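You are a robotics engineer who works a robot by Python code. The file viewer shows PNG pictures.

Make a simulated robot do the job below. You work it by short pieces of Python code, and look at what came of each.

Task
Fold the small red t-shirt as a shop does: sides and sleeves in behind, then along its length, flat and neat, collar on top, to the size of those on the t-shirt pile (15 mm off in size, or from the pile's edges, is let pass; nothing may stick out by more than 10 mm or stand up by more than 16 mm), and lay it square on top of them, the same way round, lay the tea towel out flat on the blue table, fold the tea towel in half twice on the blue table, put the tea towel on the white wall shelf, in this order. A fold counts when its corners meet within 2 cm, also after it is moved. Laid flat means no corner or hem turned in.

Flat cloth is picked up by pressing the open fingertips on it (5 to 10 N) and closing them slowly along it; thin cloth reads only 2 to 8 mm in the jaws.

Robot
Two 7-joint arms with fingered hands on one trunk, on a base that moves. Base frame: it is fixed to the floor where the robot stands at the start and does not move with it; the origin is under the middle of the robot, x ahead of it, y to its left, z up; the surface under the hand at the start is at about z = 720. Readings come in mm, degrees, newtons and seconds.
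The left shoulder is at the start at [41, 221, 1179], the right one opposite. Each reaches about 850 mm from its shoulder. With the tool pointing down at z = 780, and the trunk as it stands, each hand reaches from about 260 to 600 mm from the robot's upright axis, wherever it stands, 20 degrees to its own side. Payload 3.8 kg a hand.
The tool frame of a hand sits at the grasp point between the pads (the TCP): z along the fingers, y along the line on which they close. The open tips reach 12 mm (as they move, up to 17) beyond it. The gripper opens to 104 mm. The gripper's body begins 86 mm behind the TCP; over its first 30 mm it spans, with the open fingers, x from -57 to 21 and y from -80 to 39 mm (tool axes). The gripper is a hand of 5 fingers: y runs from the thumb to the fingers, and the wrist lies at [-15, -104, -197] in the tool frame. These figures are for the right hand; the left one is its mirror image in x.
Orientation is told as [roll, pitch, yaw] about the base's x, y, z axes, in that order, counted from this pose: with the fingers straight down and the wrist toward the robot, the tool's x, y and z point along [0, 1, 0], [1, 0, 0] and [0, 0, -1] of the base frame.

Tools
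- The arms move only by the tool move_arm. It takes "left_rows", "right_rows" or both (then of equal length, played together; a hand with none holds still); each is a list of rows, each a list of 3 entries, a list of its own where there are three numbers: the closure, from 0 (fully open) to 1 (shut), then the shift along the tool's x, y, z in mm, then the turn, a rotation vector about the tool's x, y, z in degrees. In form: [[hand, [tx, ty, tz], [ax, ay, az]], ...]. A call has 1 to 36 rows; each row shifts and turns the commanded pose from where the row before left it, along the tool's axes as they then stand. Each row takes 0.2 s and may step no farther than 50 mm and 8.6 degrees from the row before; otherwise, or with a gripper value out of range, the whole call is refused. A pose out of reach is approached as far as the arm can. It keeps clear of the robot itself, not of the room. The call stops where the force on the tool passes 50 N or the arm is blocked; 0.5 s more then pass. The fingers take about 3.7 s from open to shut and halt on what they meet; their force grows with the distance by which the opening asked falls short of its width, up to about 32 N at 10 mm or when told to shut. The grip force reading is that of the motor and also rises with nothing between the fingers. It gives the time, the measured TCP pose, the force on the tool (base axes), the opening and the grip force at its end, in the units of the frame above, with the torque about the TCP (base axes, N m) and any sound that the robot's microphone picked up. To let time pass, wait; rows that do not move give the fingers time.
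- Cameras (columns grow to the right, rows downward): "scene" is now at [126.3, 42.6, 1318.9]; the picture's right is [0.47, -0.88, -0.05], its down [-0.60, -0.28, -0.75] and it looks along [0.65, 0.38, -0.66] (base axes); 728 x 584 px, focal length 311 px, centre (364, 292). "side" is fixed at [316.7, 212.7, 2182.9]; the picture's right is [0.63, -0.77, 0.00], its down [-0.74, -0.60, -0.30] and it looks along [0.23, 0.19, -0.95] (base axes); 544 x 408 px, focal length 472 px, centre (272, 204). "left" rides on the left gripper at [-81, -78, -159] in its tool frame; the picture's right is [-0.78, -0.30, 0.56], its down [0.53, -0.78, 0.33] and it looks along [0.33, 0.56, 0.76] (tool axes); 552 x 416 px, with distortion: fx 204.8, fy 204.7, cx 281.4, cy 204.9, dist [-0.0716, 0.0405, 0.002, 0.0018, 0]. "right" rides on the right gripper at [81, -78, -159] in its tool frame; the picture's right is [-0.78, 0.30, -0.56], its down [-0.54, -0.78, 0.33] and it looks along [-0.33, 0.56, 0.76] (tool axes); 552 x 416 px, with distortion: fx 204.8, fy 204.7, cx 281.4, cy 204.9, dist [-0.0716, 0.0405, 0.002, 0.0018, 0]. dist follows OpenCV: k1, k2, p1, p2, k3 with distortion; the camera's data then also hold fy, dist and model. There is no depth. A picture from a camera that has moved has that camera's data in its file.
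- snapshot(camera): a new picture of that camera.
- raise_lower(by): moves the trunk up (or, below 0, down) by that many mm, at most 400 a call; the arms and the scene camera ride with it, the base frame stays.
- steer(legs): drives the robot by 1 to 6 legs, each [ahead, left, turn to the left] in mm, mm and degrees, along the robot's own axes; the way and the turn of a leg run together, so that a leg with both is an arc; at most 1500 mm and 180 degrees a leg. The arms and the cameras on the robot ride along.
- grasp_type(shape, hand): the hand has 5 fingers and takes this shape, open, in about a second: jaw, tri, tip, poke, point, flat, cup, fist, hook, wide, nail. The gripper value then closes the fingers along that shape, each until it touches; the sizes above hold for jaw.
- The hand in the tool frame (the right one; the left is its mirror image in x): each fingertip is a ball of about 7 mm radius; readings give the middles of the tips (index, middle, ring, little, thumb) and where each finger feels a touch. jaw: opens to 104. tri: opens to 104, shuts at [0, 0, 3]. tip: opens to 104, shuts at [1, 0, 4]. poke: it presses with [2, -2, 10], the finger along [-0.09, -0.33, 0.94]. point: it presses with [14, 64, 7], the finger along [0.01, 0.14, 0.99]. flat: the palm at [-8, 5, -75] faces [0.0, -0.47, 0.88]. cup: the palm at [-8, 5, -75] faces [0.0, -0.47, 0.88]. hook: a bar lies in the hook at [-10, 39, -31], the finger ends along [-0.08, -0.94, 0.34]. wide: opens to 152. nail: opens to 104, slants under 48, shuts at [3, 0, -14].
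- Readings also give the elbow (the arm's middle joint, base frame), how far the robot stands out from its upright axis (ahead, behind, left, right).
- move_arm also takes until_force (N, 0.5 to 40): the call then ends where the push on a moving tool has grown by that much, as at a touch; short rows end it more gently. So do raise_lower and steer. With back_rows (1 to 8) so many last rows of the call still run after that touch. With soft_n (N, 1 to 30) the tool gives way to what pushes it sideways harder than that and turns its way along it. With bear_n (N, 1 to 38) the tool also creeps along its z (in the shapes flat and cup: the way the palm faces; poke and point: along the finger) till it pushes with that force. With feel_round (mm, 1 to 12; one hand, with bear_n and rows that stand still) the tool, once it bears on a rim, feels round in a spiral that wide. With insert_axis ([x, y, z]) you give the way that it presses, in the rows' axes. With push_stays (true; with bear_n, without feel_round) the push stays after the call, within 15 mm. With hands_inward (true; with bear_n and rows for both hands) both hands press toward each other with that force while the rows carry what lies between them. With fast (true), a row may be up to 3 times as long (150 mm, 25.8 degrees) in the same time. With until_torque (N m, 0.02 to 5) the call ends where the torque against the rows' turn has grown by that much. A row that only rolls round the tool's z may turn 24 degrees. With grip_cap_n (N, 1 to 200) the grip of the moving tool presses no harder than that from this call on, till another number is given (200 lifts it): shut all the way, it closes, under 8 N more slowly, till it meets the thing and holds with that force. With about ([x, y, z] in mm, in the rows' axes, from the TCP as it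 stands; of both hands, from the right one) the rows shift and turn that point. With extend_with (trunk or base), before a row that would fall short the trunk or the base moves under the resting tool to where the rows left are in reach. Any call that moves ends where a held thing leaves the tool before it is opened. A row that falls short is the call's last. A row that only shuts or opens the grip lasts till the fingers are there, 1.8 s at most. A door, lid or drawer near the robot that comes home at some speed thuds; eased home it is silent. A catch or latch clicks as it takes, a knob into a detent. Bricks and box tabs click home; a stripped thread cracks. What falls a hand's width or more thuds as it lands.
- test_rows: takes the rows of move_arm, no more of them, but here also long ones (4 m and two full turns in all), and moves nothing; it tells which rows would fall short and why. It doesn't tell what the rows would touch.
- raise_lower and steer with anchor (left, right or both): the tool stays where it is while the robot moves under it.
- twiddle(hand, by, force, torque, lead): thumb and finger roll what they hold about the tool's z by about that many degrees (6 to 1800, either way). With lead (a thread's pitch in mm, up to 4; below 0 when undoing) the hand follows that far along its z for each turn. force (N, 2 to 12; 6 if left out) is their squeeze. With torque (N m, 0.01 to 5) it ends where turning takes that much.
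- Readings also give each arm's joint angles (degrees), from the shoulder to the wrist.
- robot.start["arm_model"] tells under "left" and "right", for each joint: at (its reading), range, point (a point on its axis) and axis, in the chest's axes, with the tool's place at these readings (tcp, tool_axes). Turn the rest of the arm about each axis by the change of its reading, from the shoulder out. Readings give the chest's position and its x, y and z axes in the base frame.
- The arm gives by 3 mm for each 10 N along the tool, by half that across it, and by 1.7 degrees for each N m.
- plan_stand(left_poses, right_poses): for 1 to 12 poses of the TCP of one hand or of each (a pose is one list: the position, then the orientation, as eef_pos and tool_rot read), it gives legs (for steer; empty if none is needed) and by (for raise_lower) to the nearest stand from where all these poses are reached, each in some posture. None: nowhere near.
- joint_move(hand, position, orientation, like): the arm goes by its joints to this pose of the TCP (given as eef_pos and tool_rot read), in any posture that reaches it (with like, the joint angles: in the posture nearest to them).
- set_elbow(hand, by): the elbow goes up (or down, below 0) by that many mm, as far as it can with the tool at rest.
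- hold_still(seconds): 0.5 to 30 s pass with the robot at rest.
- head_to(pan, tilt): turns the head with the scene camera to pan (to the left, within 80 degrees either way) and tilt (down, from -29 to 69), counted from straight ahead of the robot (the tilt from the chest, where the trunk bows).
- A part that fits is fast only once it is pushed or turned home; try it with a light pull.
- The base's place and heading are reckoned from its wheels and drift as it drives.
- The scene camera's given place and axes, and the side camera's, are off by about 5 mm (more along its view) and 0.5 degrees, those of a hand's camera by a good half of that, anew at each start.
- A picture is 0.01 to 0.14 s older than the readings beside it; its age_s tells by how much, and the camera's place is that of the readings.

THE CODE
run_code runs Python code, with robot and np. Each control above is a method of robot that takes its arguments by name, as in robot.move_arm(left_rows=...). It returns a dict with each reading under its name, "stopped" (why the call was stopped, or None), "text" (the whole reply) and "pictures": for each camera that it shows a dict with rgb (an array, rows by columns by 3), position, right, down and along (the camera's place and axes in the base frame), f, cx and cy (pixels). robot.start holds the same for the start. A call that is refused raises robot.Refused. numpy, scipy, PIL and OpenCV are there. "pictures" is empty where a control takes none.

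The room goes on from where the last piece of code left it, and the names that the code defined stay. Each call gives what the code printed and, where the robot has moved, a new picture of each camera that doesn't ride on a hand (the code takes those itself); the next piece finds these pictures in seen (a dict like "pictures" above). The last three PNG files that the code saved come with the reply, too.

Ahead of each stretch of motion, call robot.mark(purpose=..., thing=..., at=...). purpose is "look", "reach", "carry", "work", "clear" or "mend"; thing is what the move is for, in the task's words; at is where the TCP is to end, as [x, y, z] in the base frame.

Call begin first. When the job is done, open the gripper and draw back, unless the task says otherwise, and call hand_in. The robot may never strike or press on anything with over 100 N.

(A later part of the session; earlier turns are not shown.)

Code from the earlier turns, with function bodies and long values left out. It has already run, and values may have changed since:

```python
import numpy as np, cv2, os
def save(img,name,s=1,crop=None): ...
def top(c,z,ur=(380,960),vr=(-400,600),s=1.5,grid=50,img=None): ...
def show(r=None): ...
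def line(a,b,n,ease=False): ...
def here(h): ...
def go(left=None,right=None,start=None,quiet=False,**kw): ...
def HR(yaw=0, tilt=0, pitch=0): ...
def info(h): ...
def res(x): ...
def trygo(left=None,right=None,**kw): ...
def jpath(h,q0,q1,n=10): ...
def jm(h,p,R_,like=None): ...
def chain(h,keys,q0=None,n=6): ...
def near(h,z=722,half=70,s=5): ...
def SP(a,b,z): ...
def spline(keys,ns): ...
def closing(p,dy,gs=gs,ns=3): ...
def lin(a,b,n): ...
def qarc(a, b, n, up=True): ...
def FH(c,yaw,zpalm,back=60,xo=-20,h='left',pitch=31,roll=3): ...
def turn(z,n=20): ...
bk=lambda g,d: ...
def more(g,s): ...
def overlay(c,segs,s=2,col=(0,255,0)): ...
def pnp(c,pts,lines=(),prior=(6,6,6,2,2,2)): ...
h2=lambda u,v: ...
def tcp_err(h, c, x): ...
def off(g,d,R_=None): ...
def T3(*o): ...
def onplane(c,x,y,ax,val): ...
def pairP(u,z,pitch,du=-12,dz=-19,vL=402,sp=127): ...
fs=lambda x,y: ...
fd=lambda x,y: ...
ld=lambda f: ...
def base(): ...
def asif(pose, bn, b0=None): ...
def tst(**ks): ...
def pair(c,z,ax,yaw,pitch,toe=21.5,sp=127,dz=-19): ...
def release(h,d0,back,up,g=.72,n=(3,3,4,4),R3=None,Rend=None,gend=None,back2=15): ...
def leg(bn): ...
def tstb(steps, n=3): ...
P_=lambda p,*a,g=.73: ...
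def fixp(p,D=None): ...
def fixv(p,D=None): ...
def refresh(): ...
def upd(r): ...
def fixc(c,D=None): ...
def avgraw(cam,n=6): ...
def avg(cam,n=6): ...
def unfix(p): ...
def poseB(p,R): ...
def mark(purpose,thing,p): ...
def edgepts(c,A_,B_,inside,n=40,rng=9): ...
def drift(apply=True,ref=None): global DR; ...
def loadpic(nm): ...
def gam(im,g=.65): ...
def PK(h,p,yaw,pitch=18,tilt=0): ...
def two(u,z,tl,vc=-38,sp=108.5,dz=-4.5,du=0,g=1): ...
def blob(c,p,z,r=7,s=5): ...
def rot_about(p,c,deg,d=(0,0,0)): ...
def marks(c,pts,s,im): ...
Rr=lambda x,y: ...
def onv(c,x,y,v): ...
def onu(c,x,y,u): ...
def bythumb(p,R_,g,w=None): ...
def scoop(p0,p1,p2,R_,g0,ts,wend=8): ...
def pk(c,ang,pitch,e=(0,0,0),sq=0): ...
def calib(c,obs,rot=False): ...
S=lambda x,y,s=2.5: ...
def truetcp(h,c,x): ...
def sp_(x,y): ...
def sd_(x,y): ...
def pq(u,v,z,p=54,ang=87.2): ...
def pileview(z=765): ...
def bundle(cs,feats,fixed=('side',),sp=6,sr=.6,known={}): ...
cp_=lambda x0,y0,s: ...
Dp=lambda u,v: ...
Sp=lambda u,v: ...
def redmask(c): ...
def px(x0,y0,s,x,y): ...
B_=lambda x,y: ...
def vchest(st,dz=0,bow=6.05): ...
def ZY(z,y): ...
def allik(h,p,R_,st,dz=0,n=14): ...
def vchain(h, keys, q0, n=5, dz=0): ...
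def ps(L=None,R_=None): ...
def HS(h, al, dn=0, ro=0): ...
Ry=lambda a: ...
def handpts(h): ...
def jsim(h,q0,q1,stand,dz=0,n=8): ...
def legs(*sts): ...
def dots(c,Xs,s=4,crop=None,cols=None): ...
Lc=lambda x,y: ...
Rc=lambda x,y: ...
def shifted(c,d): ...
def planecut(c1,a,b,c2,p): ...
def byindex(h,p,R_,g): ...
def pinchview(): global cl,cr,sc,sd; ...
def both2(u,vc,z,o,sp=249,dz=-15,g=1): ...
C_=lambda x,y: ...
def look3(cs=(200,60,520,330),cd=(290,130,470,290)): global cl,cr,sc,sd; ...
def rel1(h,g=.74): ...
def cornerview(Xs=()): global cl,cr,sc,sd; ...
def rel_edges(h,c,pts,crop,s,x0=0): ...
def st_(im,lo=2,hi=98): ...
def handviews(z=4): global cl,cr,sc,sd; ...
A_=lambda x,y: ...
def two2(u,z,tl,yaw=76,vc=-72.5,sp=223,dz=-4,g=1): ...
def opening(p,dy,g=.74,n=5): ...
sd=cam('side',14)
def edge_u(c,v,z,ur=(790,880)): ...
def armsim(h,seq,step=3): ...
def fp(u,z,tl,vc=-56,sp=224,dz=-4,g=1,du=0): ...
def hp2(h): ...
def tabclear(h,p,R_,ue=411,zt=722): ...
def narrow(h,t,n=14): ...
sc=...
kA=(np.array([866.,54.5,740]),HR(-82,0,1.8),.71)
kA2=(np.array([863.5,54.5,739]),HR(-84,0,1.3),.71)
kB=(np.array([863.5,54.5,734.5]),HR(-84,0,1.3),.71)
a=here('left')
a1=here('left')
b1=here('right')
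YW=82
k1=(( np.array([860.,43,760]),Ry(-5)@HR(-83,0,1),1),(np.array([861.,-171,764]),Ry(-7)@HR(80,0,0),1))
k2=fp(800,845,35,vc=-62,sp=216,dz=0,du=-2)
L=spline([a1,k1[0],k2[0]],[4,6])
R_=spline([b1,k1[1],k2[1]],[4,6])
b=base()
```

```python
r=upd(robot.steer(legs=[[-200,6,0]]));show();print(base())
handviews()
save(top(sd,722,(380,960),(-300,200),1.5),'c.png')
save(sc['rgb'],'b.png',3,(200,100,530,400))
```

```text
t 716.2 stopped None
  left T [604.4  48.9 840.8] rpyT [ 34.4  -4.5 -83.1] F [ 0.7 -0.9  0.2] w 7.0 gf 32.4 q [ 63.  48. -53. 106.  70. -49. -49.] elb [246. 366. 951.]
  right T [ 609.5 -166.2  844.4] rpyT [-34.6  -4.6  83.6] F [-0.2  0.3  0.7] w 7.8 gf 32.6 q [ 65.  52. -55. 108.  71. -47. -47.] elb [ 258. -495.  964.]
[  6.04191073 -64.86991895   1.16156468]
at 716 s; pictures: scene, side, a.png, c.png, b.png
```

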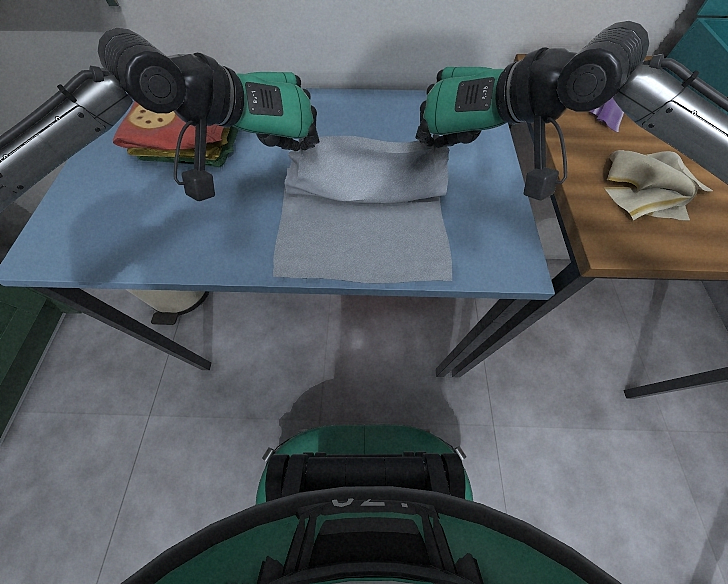

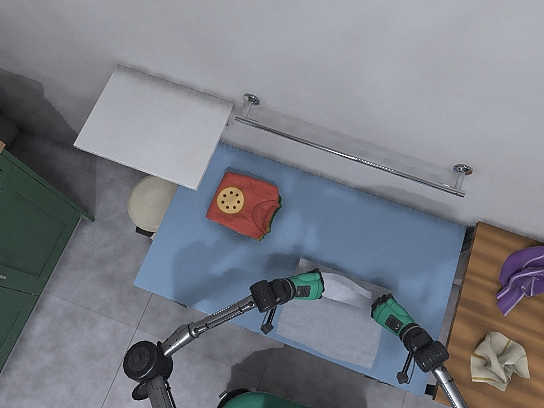

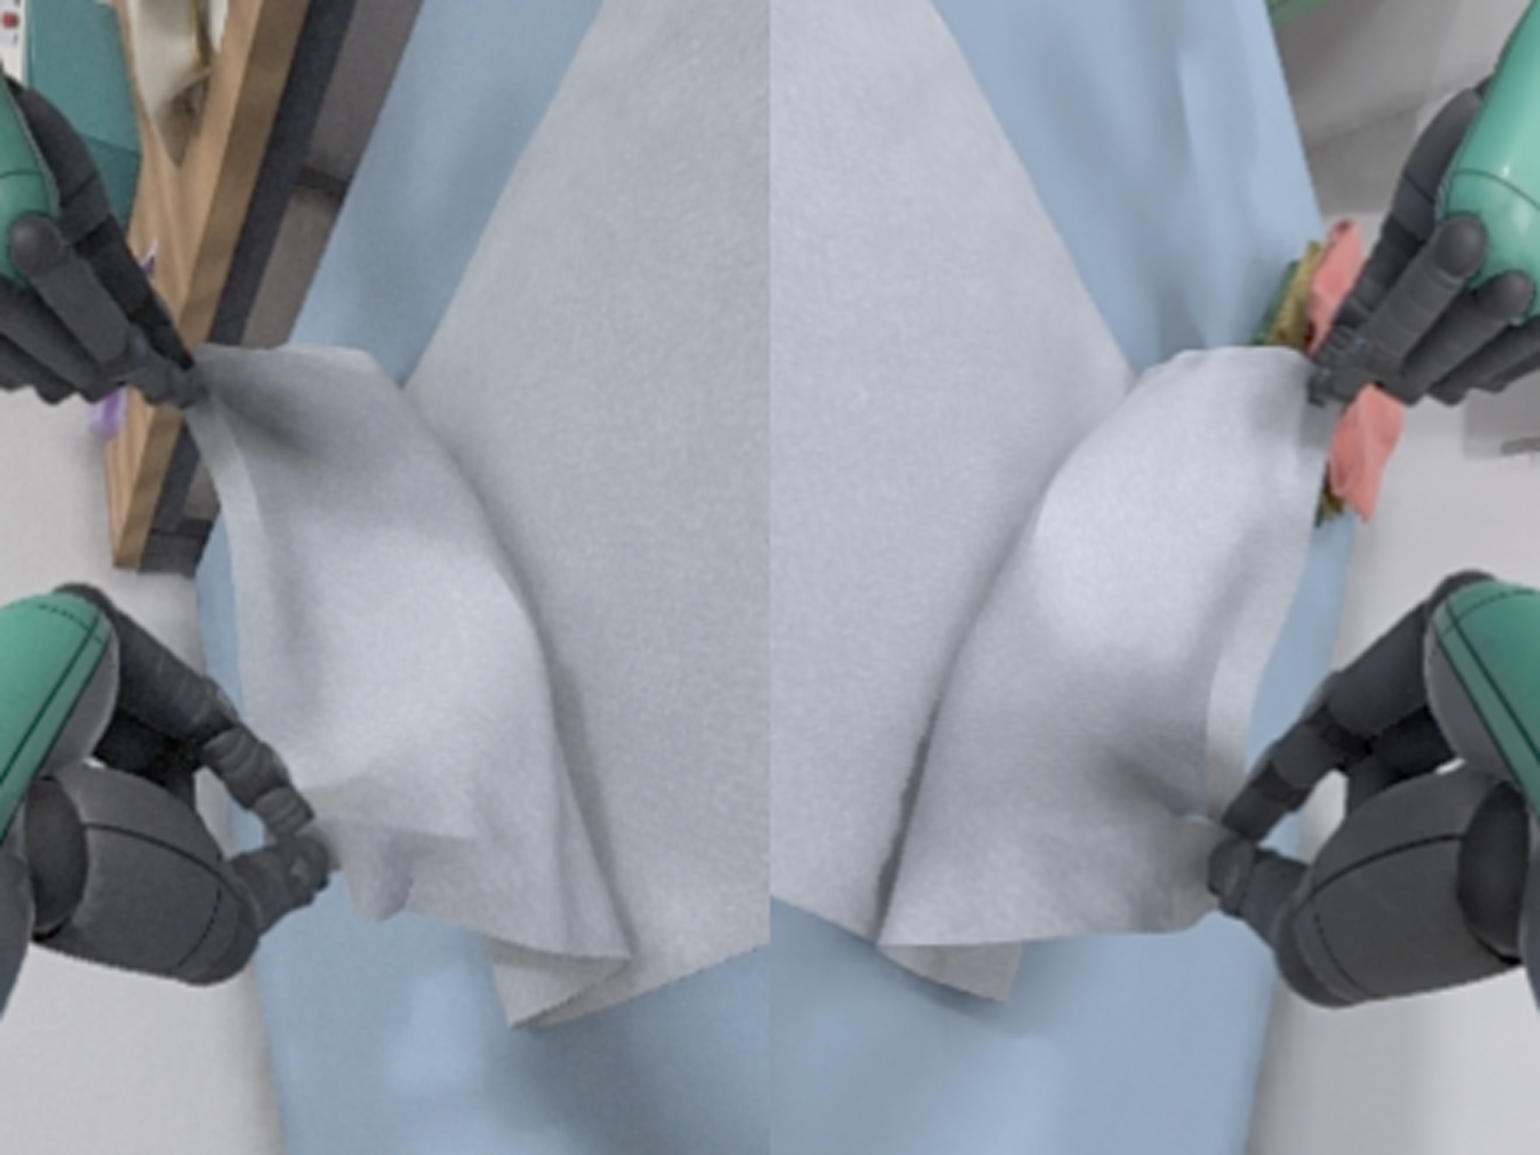

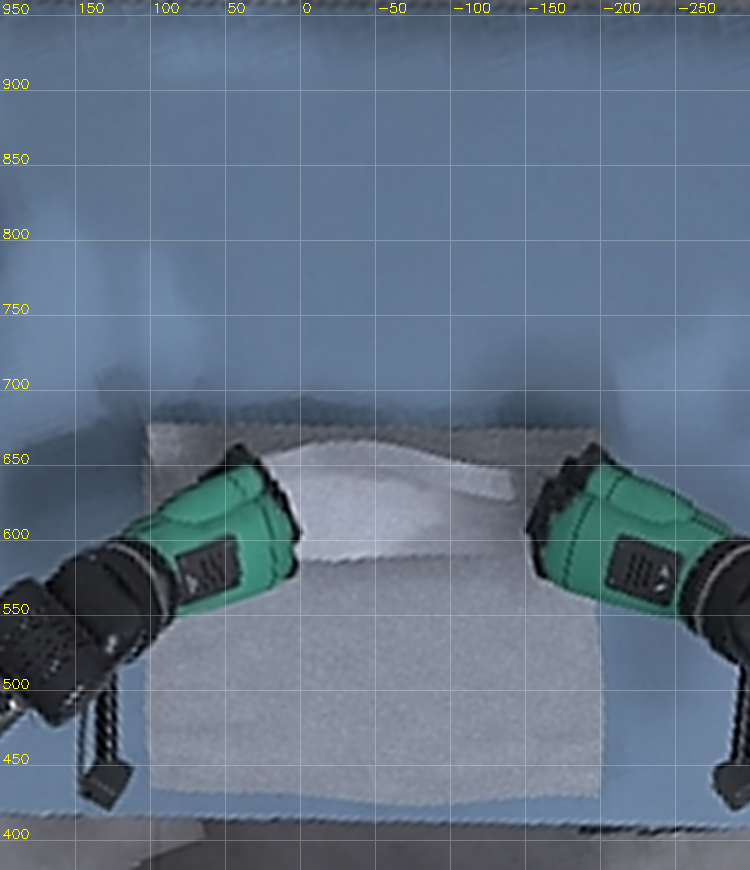

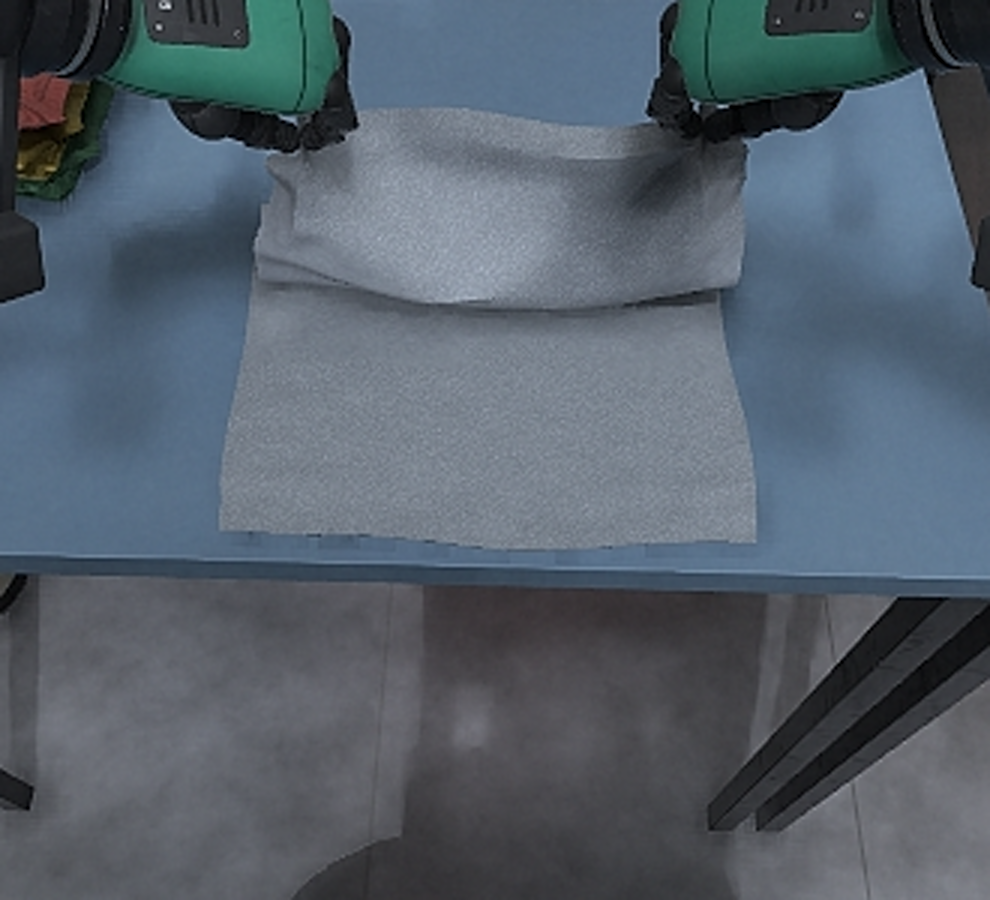

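```python
a1=here('left');b1=here('right')
def fpy(u,z,tl,yw,**k):
    global YW
    YW=yw;return fp(u,z,tl,**k)
k1=fpy(548,820,57,84,vc=-59,sp=219,dz=-2,du=0)
k2=fpy(500,787,78,86,vc=-59,sp=219,dz=-3,du=2)
k3=fpy(474,766,92,88,vc=-59,sp=219,dz=-4,du=3)
k4=fpy(446,750,104,89,vc=-59,sp=219,dz=-4,du=3)
for k in (k1,k2,k3,k4): print(tabclear('left',*k[0][:2]),tabclear('right',*k[1][:2]))
L=spline([a1,k1[0],k2[0],k3[0],k4[0]],[4,4,3,3]);R_=spline([b1,k1[1],k2[1],k3[1],k4[1]],[4,4,3,3])
print(tst(left=L,right=R_))
L=spline([a1,k1[0],k2[0],k3[0]],[4,4,3]);R_=spline([b1,k1[1],k2[1],k3[1]],[4,4,3])
r=trygo(L,R_)
handviews()
save(top(sd,722,(380,760),(-300,200),2.4),'c.png')
save(sc['rgb'],'b.png',4,(230,150,500,330))
```

```text
(89, 1) (87, 1)
(56, 12) (54, 8)
(21, 3) (18, 3)
(3, 7) (5, 7)
every row is in reach
t 719.0 stopped None
  left T [476.4  50.6 768.6] rpyT [ 92.   -1.8 -90.2] F [ 0.8 -2.6  1.4] w 7.0 gf 31.8 q [-12.  32. -19. 120. -26.  11. -46.] elb [ -8. 306. 833.]
  right T [ 470.7 -168.5  763.8] rpyT [-92.   -2.2  89.9] F [0.3 0.6 0.3] w 7.8 gf 31.7 q [-18.  25. -13. 121. -40.  14. -36.] elb [ -24. -404.  829.]
at 719 s; pictures: scene, side, a.png, c.png, b.png
```

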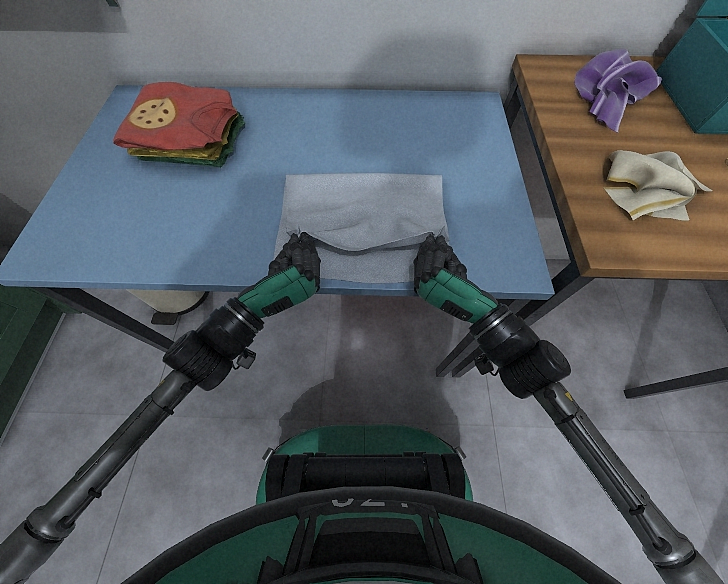

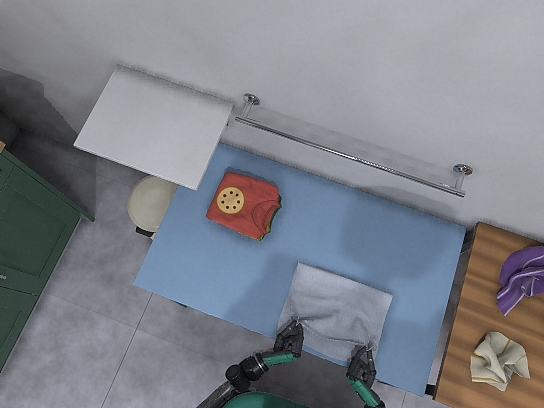

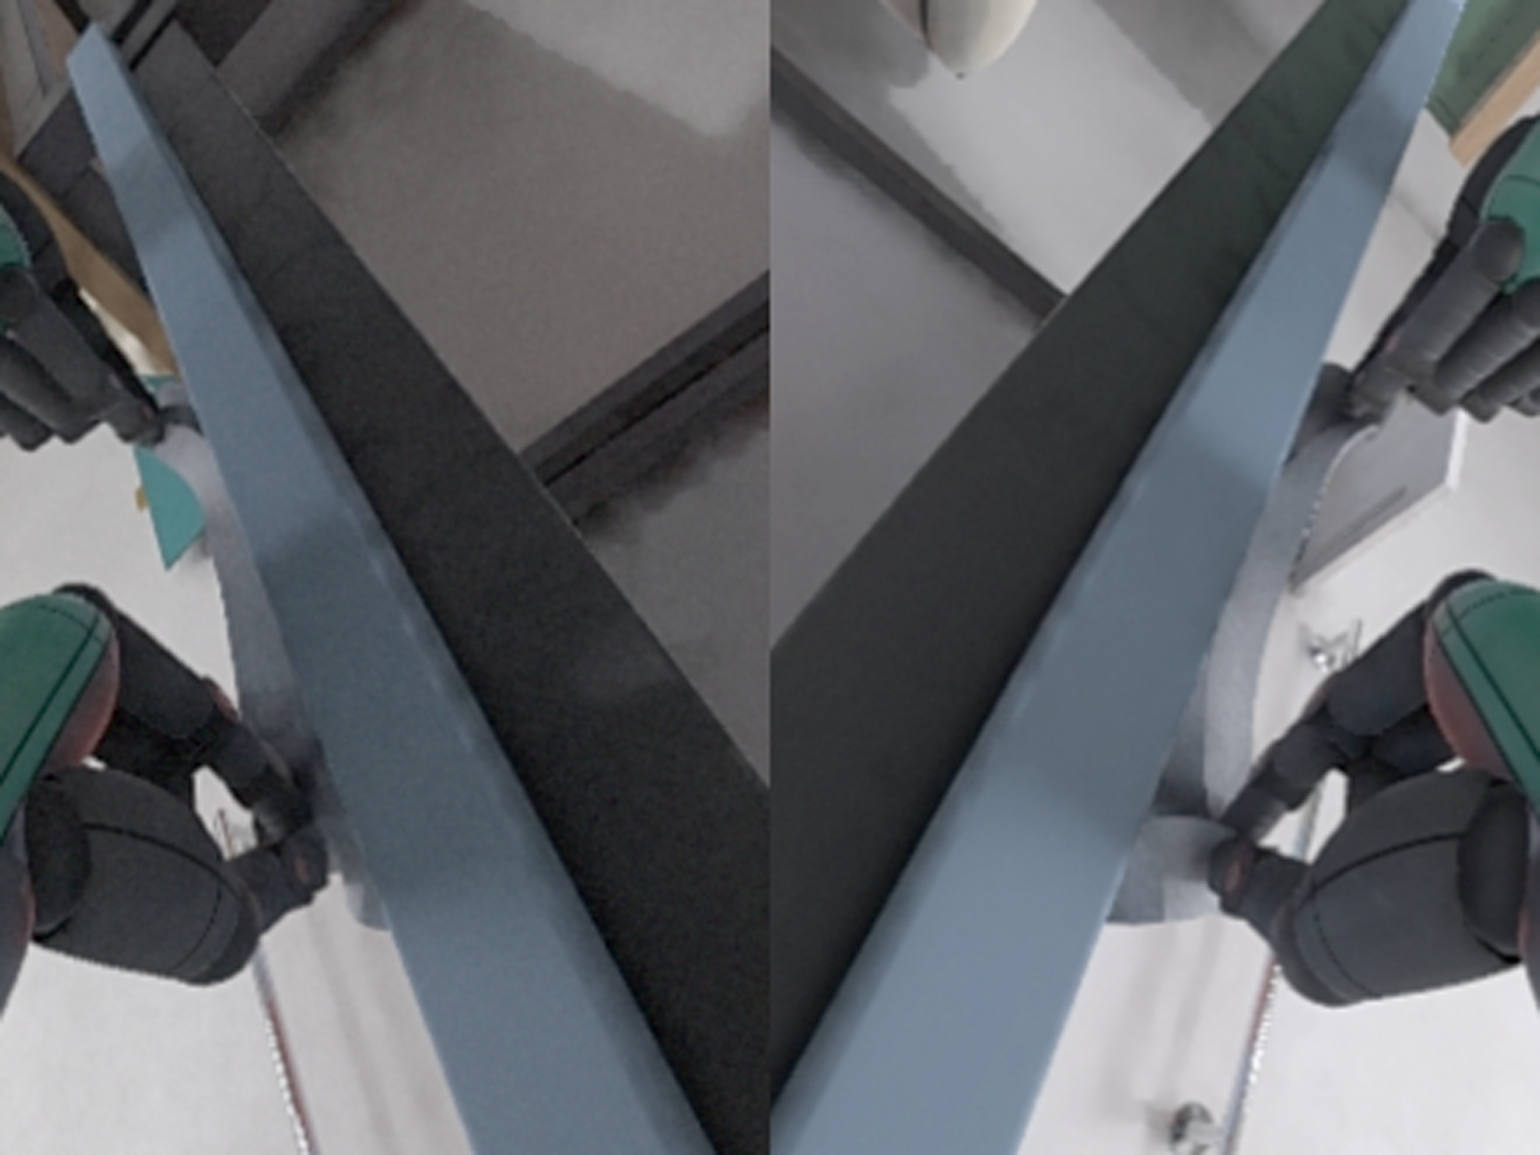

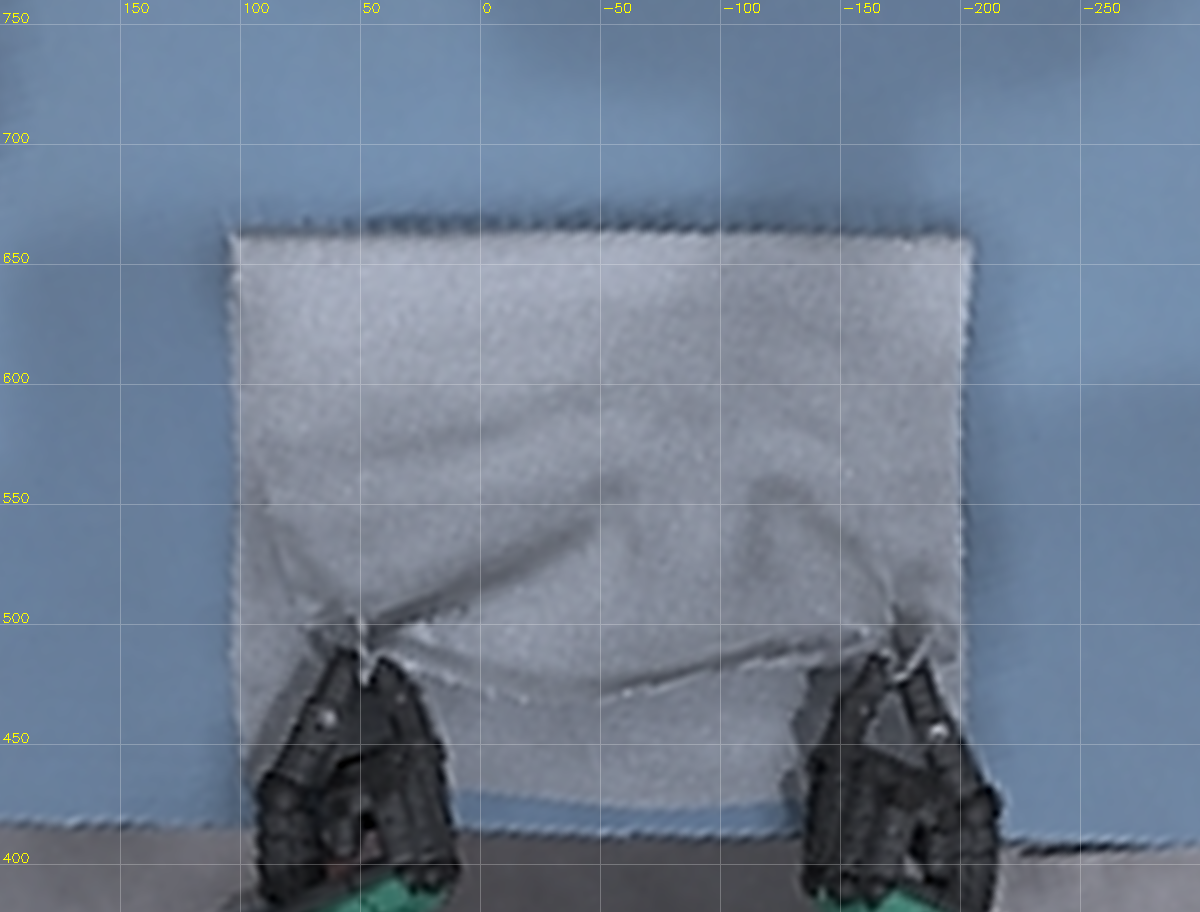

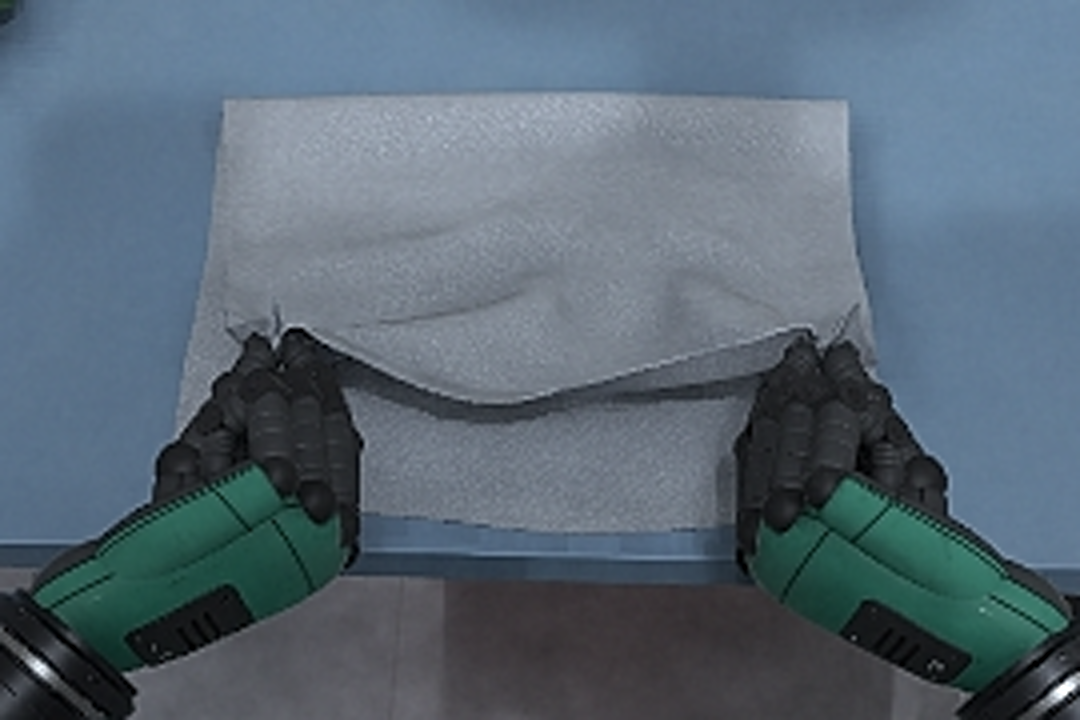

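```python
print(hp2('left').round())
for u in (462,455,448,440):
  for tl in (90,97,104,110):
    o=[]
    for z in (745,750,755,760,765):
        k=fpy(u,z,tl,90,vc=-57,sp=229,dz=-6,du=3)
        o.append((z,tabclear('left',*k[0][:2],ue=416),tabclear('right',*k[1][:2],ue=410)))
    print(u,tl,o)
```

```text
[[  -0.    8.    4.    8.]
 [  -0.   -8.    2.    8.]
 [  -5.   25.  -25.   10.]
 [ -10.   35.  -70.   14.]
 [  45.   35.  -70.   14.]
 [  40.   20.  -25.   10.]
 [  -0.  -25.  -22.   10.]
 [  -3.  -48.  -50.   14.]
 [  -5.  -55.  -90.   20.]
 [  15.  -45. -125.   45.]
 [  15.  -75. -160.   42.]
 [  15. -104. -197.   48.]
 [ -81.  -78. -159.   28.]
 [ -40.  -90. -178.   12.]]
462 90 [(745, (9, 7), (3, 7)), (750, (14, 7), (8, 7)), (755, (19, 7), (13, 7)), (760, (23, 3), (18, 7)), (765, (28, 3), (23, 3))]
462 97 [(745, (3, 7), (-3, 7)), (750, (8, 7), (2, 7)), (755, (12, 3), (7, 7)), (760, (16, 3), (11, 3)), (765, (20, 3), (15, 3))]
462 104 [(745, (-3, 7), (-9, 7)), (750, (2, 7), (-4, 7)), (755, (5, 3), (1, 7)), (760, (8, 3), (4, 3)), (765, (11, 3), (7, 3))]
462 110 [(745, (-8, 7), (-14, 7)), (750, (-3, 7), (-9, 7)), (755, (0, 3), (-4, 7)), (760, (1, 3), (-1, 3)), (765, (4, 3), (1, 3))]
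455 90 [(745, (10, 7), (5, 7)), (750, (15, 7), (9, 7)), (755, (20, 7), (14, 7)), (760, (25, 7), (19, 7)), (765, (30, 7), (24, 7))]
455 97 [(745, (4, 7), (-1, 7)), (750, (9, 7), (4, 7)), (755, (14, 7), (8, 7)), (760, (19, 7), (13, 7)), (765, (24, 7), (18, 7))]
455 104 [(745, (-2, 7), (-6, 7)), (750, (3, 7), (-2, 7)), (755, (8, 7), (2, 7)), (760, (13, 7), (7, 7)), (765, (16, 3), (12, 7))]
455 110 [(745, (-7, 7), (-10, 7)), (750, (-2, 7), (-8, 7)), (755, (3, 7), (-3, 7)), (760, (7, 7), (2, 7)), (765, (10, 3), (6, 7))]
448 90 [(745, (11, 2), (5, 2)), (750, (16, 2), (10, 2)), (755, (21, 2), (15, 2)), (760, (26, 2), (20, 2)), (765, (31, 2), (25, 2))]
448 97 [(745, (8, 2), (2, 2)), (750, (12, 7), (7, 2)), (755, (16, 7), (11, 7)), (760, (21, 7), (16, 7)), (765, (26, 7), (20, 7))]
448 104 [(745, (3, 7), (-1, 2)), (750, (6, 7), (2, 7)), (755, (11, 7), (6, 7)), (760, (15, 7), (10, 7)), (765, (20, 7), (14, 7))]
448 110 [(745, (-1, 7), (-3, 2)), (750, (2, 7), (-2, 7)), (755, (5, 7), (1, 7)), (760, (10, 7), (5, 7)), (765, (14, 7), (9, 7))]
440 90 [(745, (11, 2), (5, 2)), (750, (16, 2), (10, 2)), (755, (21, 2), (15, 2)), (760, (26, 2), (20, 2)), (765, (31, 2), (25, 2))]
440 97 [(745, (8, 2), (2, 2)), (750, (13, 2), (7, 2)), (755, (18, 2), (12, 2)), (760, (23, 2), (17, 2)), (765, (28, 2), (22, 2))]
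440 104 [(745, (5, 2), (-1, 2)), (750, (10, 2), (4, 2)), (755, (15, 2), (9, 2)), (760, (19, 7), (14, 2)), (765, (23, 7), (19, 7))]
440 110 [(745, (3, 2), (-3, 2)), (750, (8, 2), (2, 2)), (755, (11, 7), (7, 2)), (760, (14, 7), (10, 7)), (765, (18, 7), (14, 7))]
at 719 s; pictures: none, as the robot has not moved
```

```python
a1=here('left');b1=here('right')
k=fpy(457,755,99,90,vc=-57,sp=228,dz=-5,du=3)
r=trygo(line(a1,k[0],4),line(b1,k[1],4),until_force=8)
handviews()
save(top(sd,722,(380,760),(-300,200),2.4),'c.png')
save(sc['rgb'],'b.png',5,(240,150,490,320))
```

```text
t 720.3 stopped None
  left T [459.6  56.4 756.7] rpyT [ 98.8  -0.1 -89.9] F [ 0.8 -3.   1.5] w 7.0 gf 32.6 q [-17.  25. -15. 116. -28.  23. -54.] elb [-34. 275. 827.]
  right T [ 454.5 -170.9  753.1] rpyT [-98.9   0.2  90.3] F [-0.1  1.2  0.4] w 7.8 gf 31.8 q [-21.  17.  -9. 117. -41.  26. -46.] elb [ -47. -368.  826.]
at 721 s; pictures: scene, side, a.png, c.png, b.png
```

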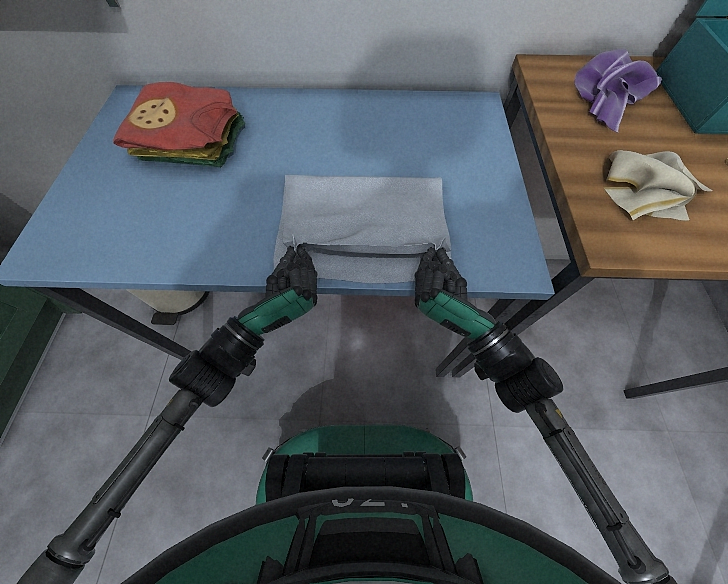

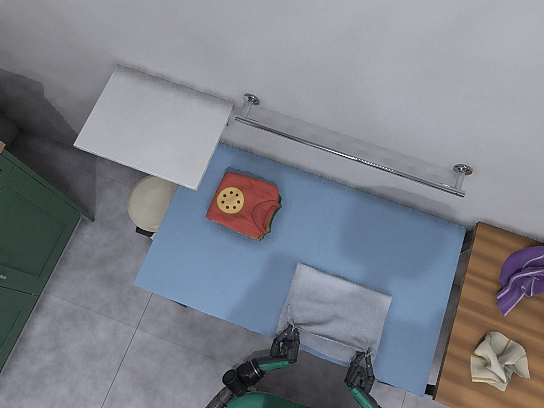

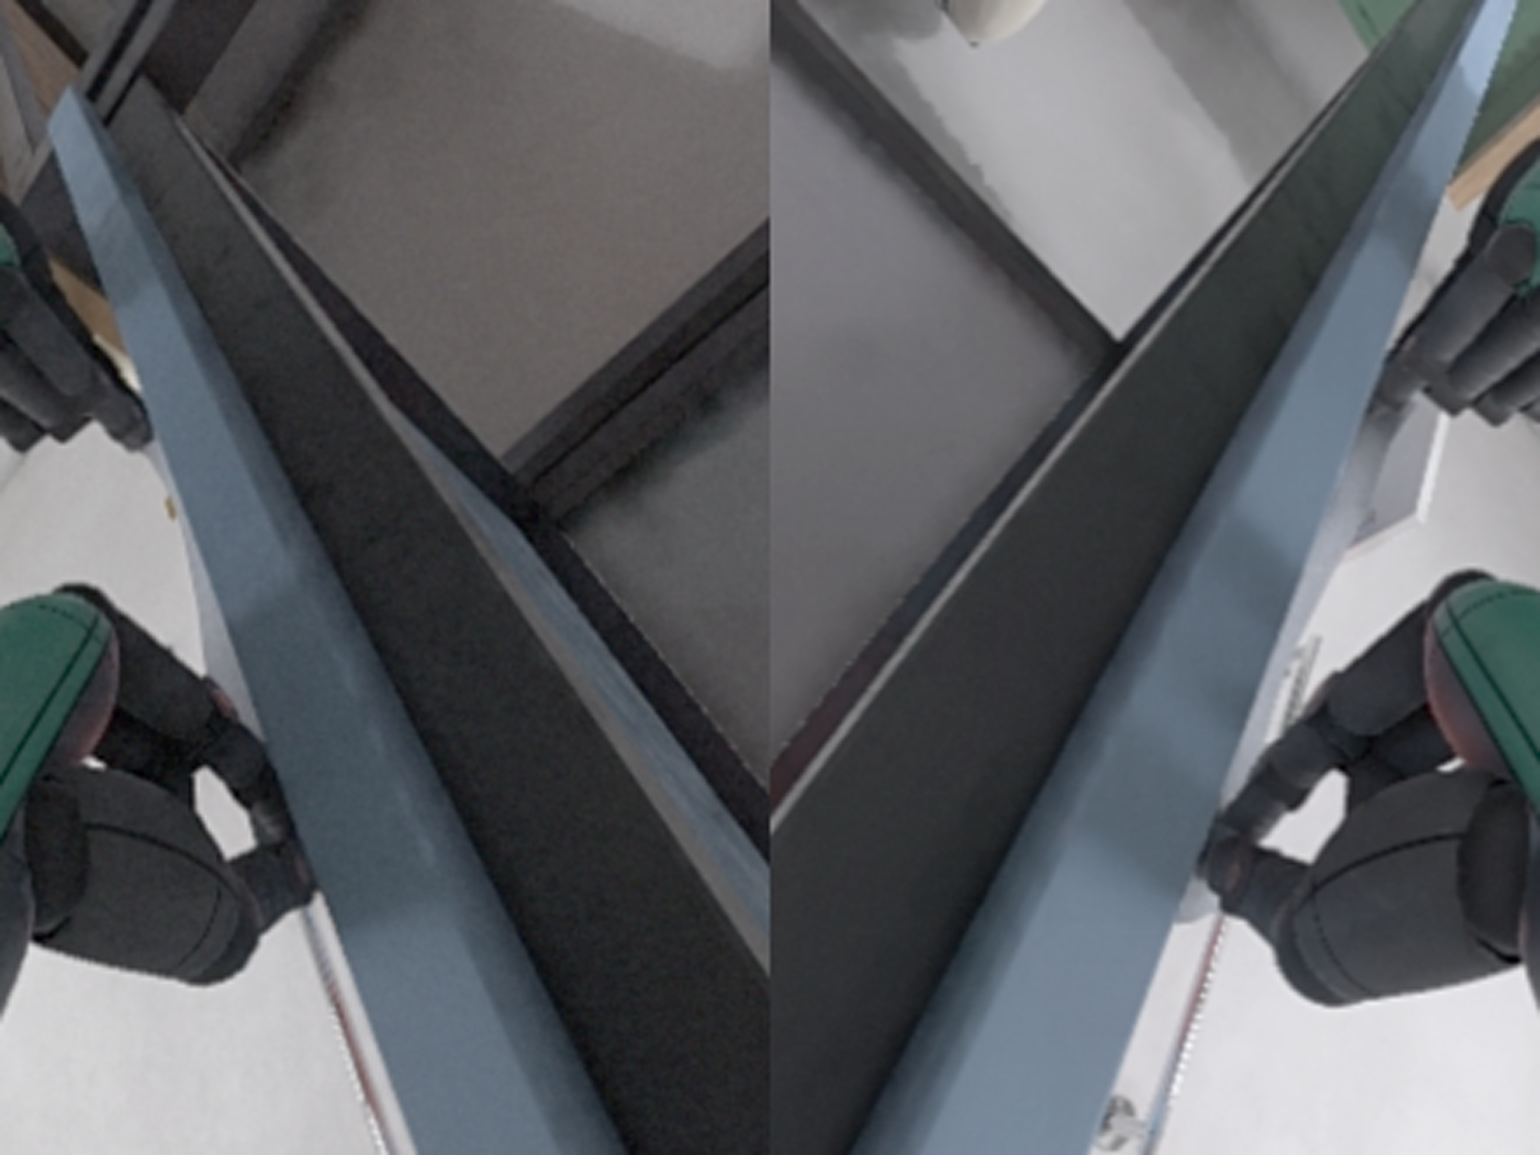

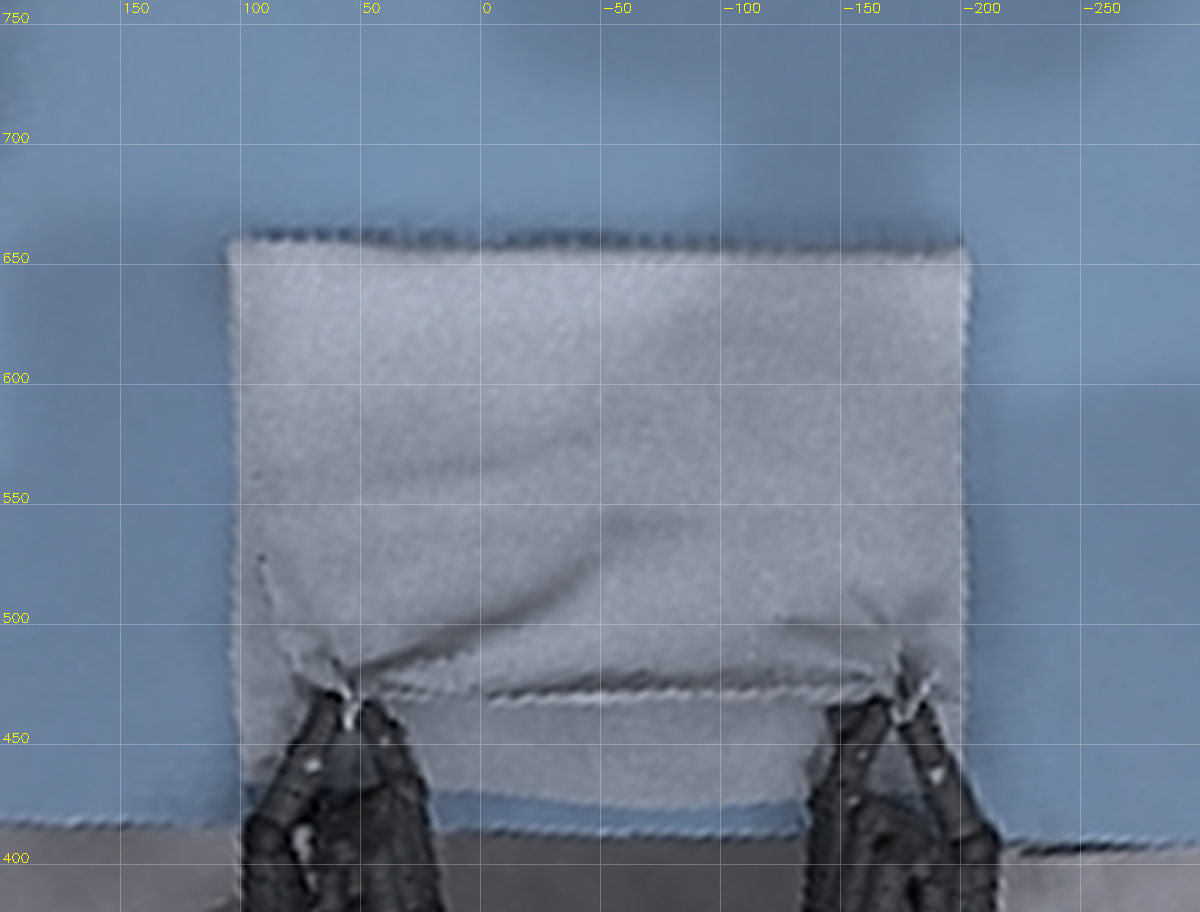

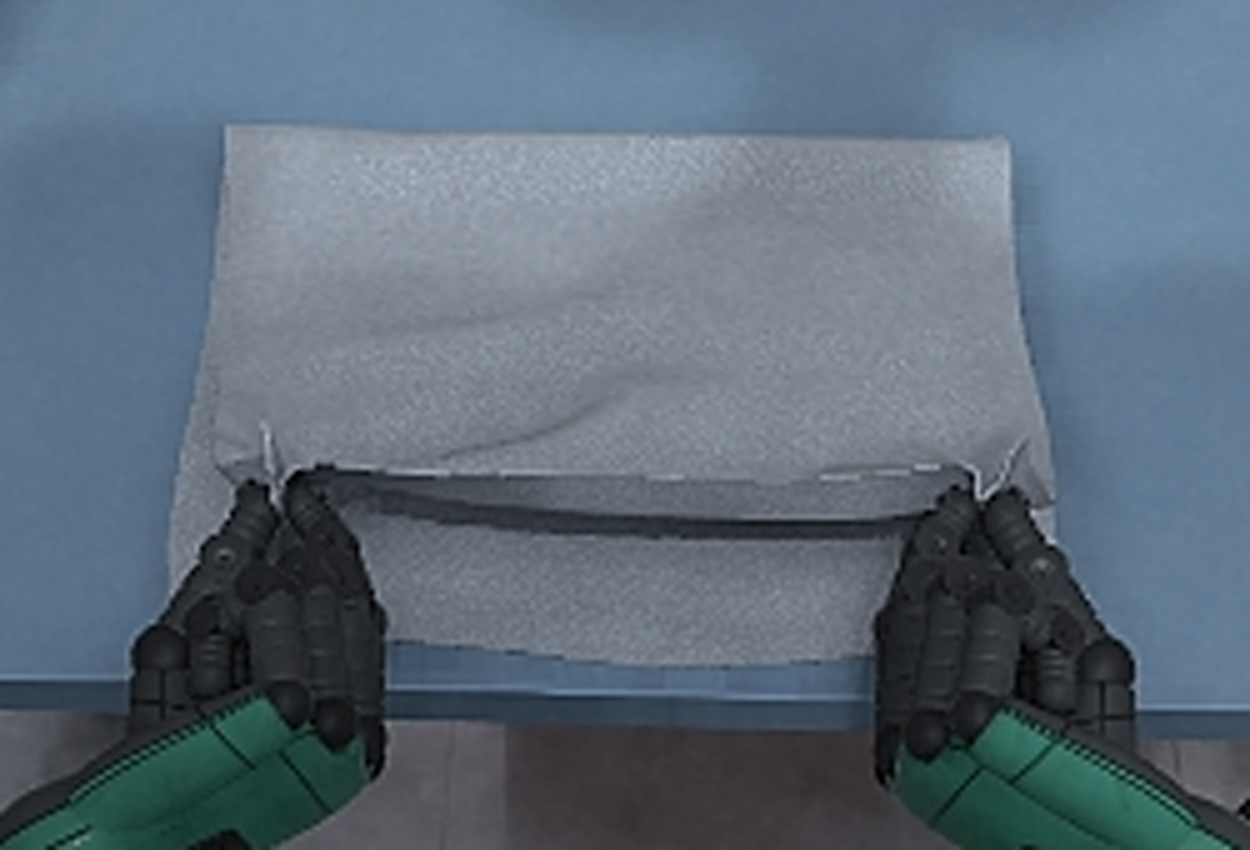

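```python
a1=here('left');b1=here('right')
k=fpy(446,752,105,90,vc=-56,sp=224,dz=-5,du=1)
print(tabclear('left',*k[0][:2],ue=416),tabclear('right',*k[1][:2],ue=410))
r=trygo(line(a1,k[0],3),line(b1,k[1],3),until_force=6)
handviews()
save(top(sd,722,(380,760),(-300,200),2.4),'c.png')
save(sc['rgb'],'b.png',5,(240,150,490,320))
```

```text
(9, 7) (3, 7)
t 721.6 stopped None
  left T [447.3  56.7 754.8] rpyT [105.    0.  -89.9] F [ 0.9 -2.9  1.7] w 7.0 gf 31.8 q [-19.  20. -13. 112. -29.  32. -60.] elb [-46. 252. 823.]
  right T [ 444.4 -168.8  749.5] rpyT [-1.052e+02 -1.000e-01  8.990e+01] F [-0.   0.5  0.1] w 7.8 gf 32.2 q [-22.  12.  -8. 112. -39.  36. -56.] elb [ -53. -341.  822.]
at 722 s; pictures: scene, side, a.png, c.png, b.png
```

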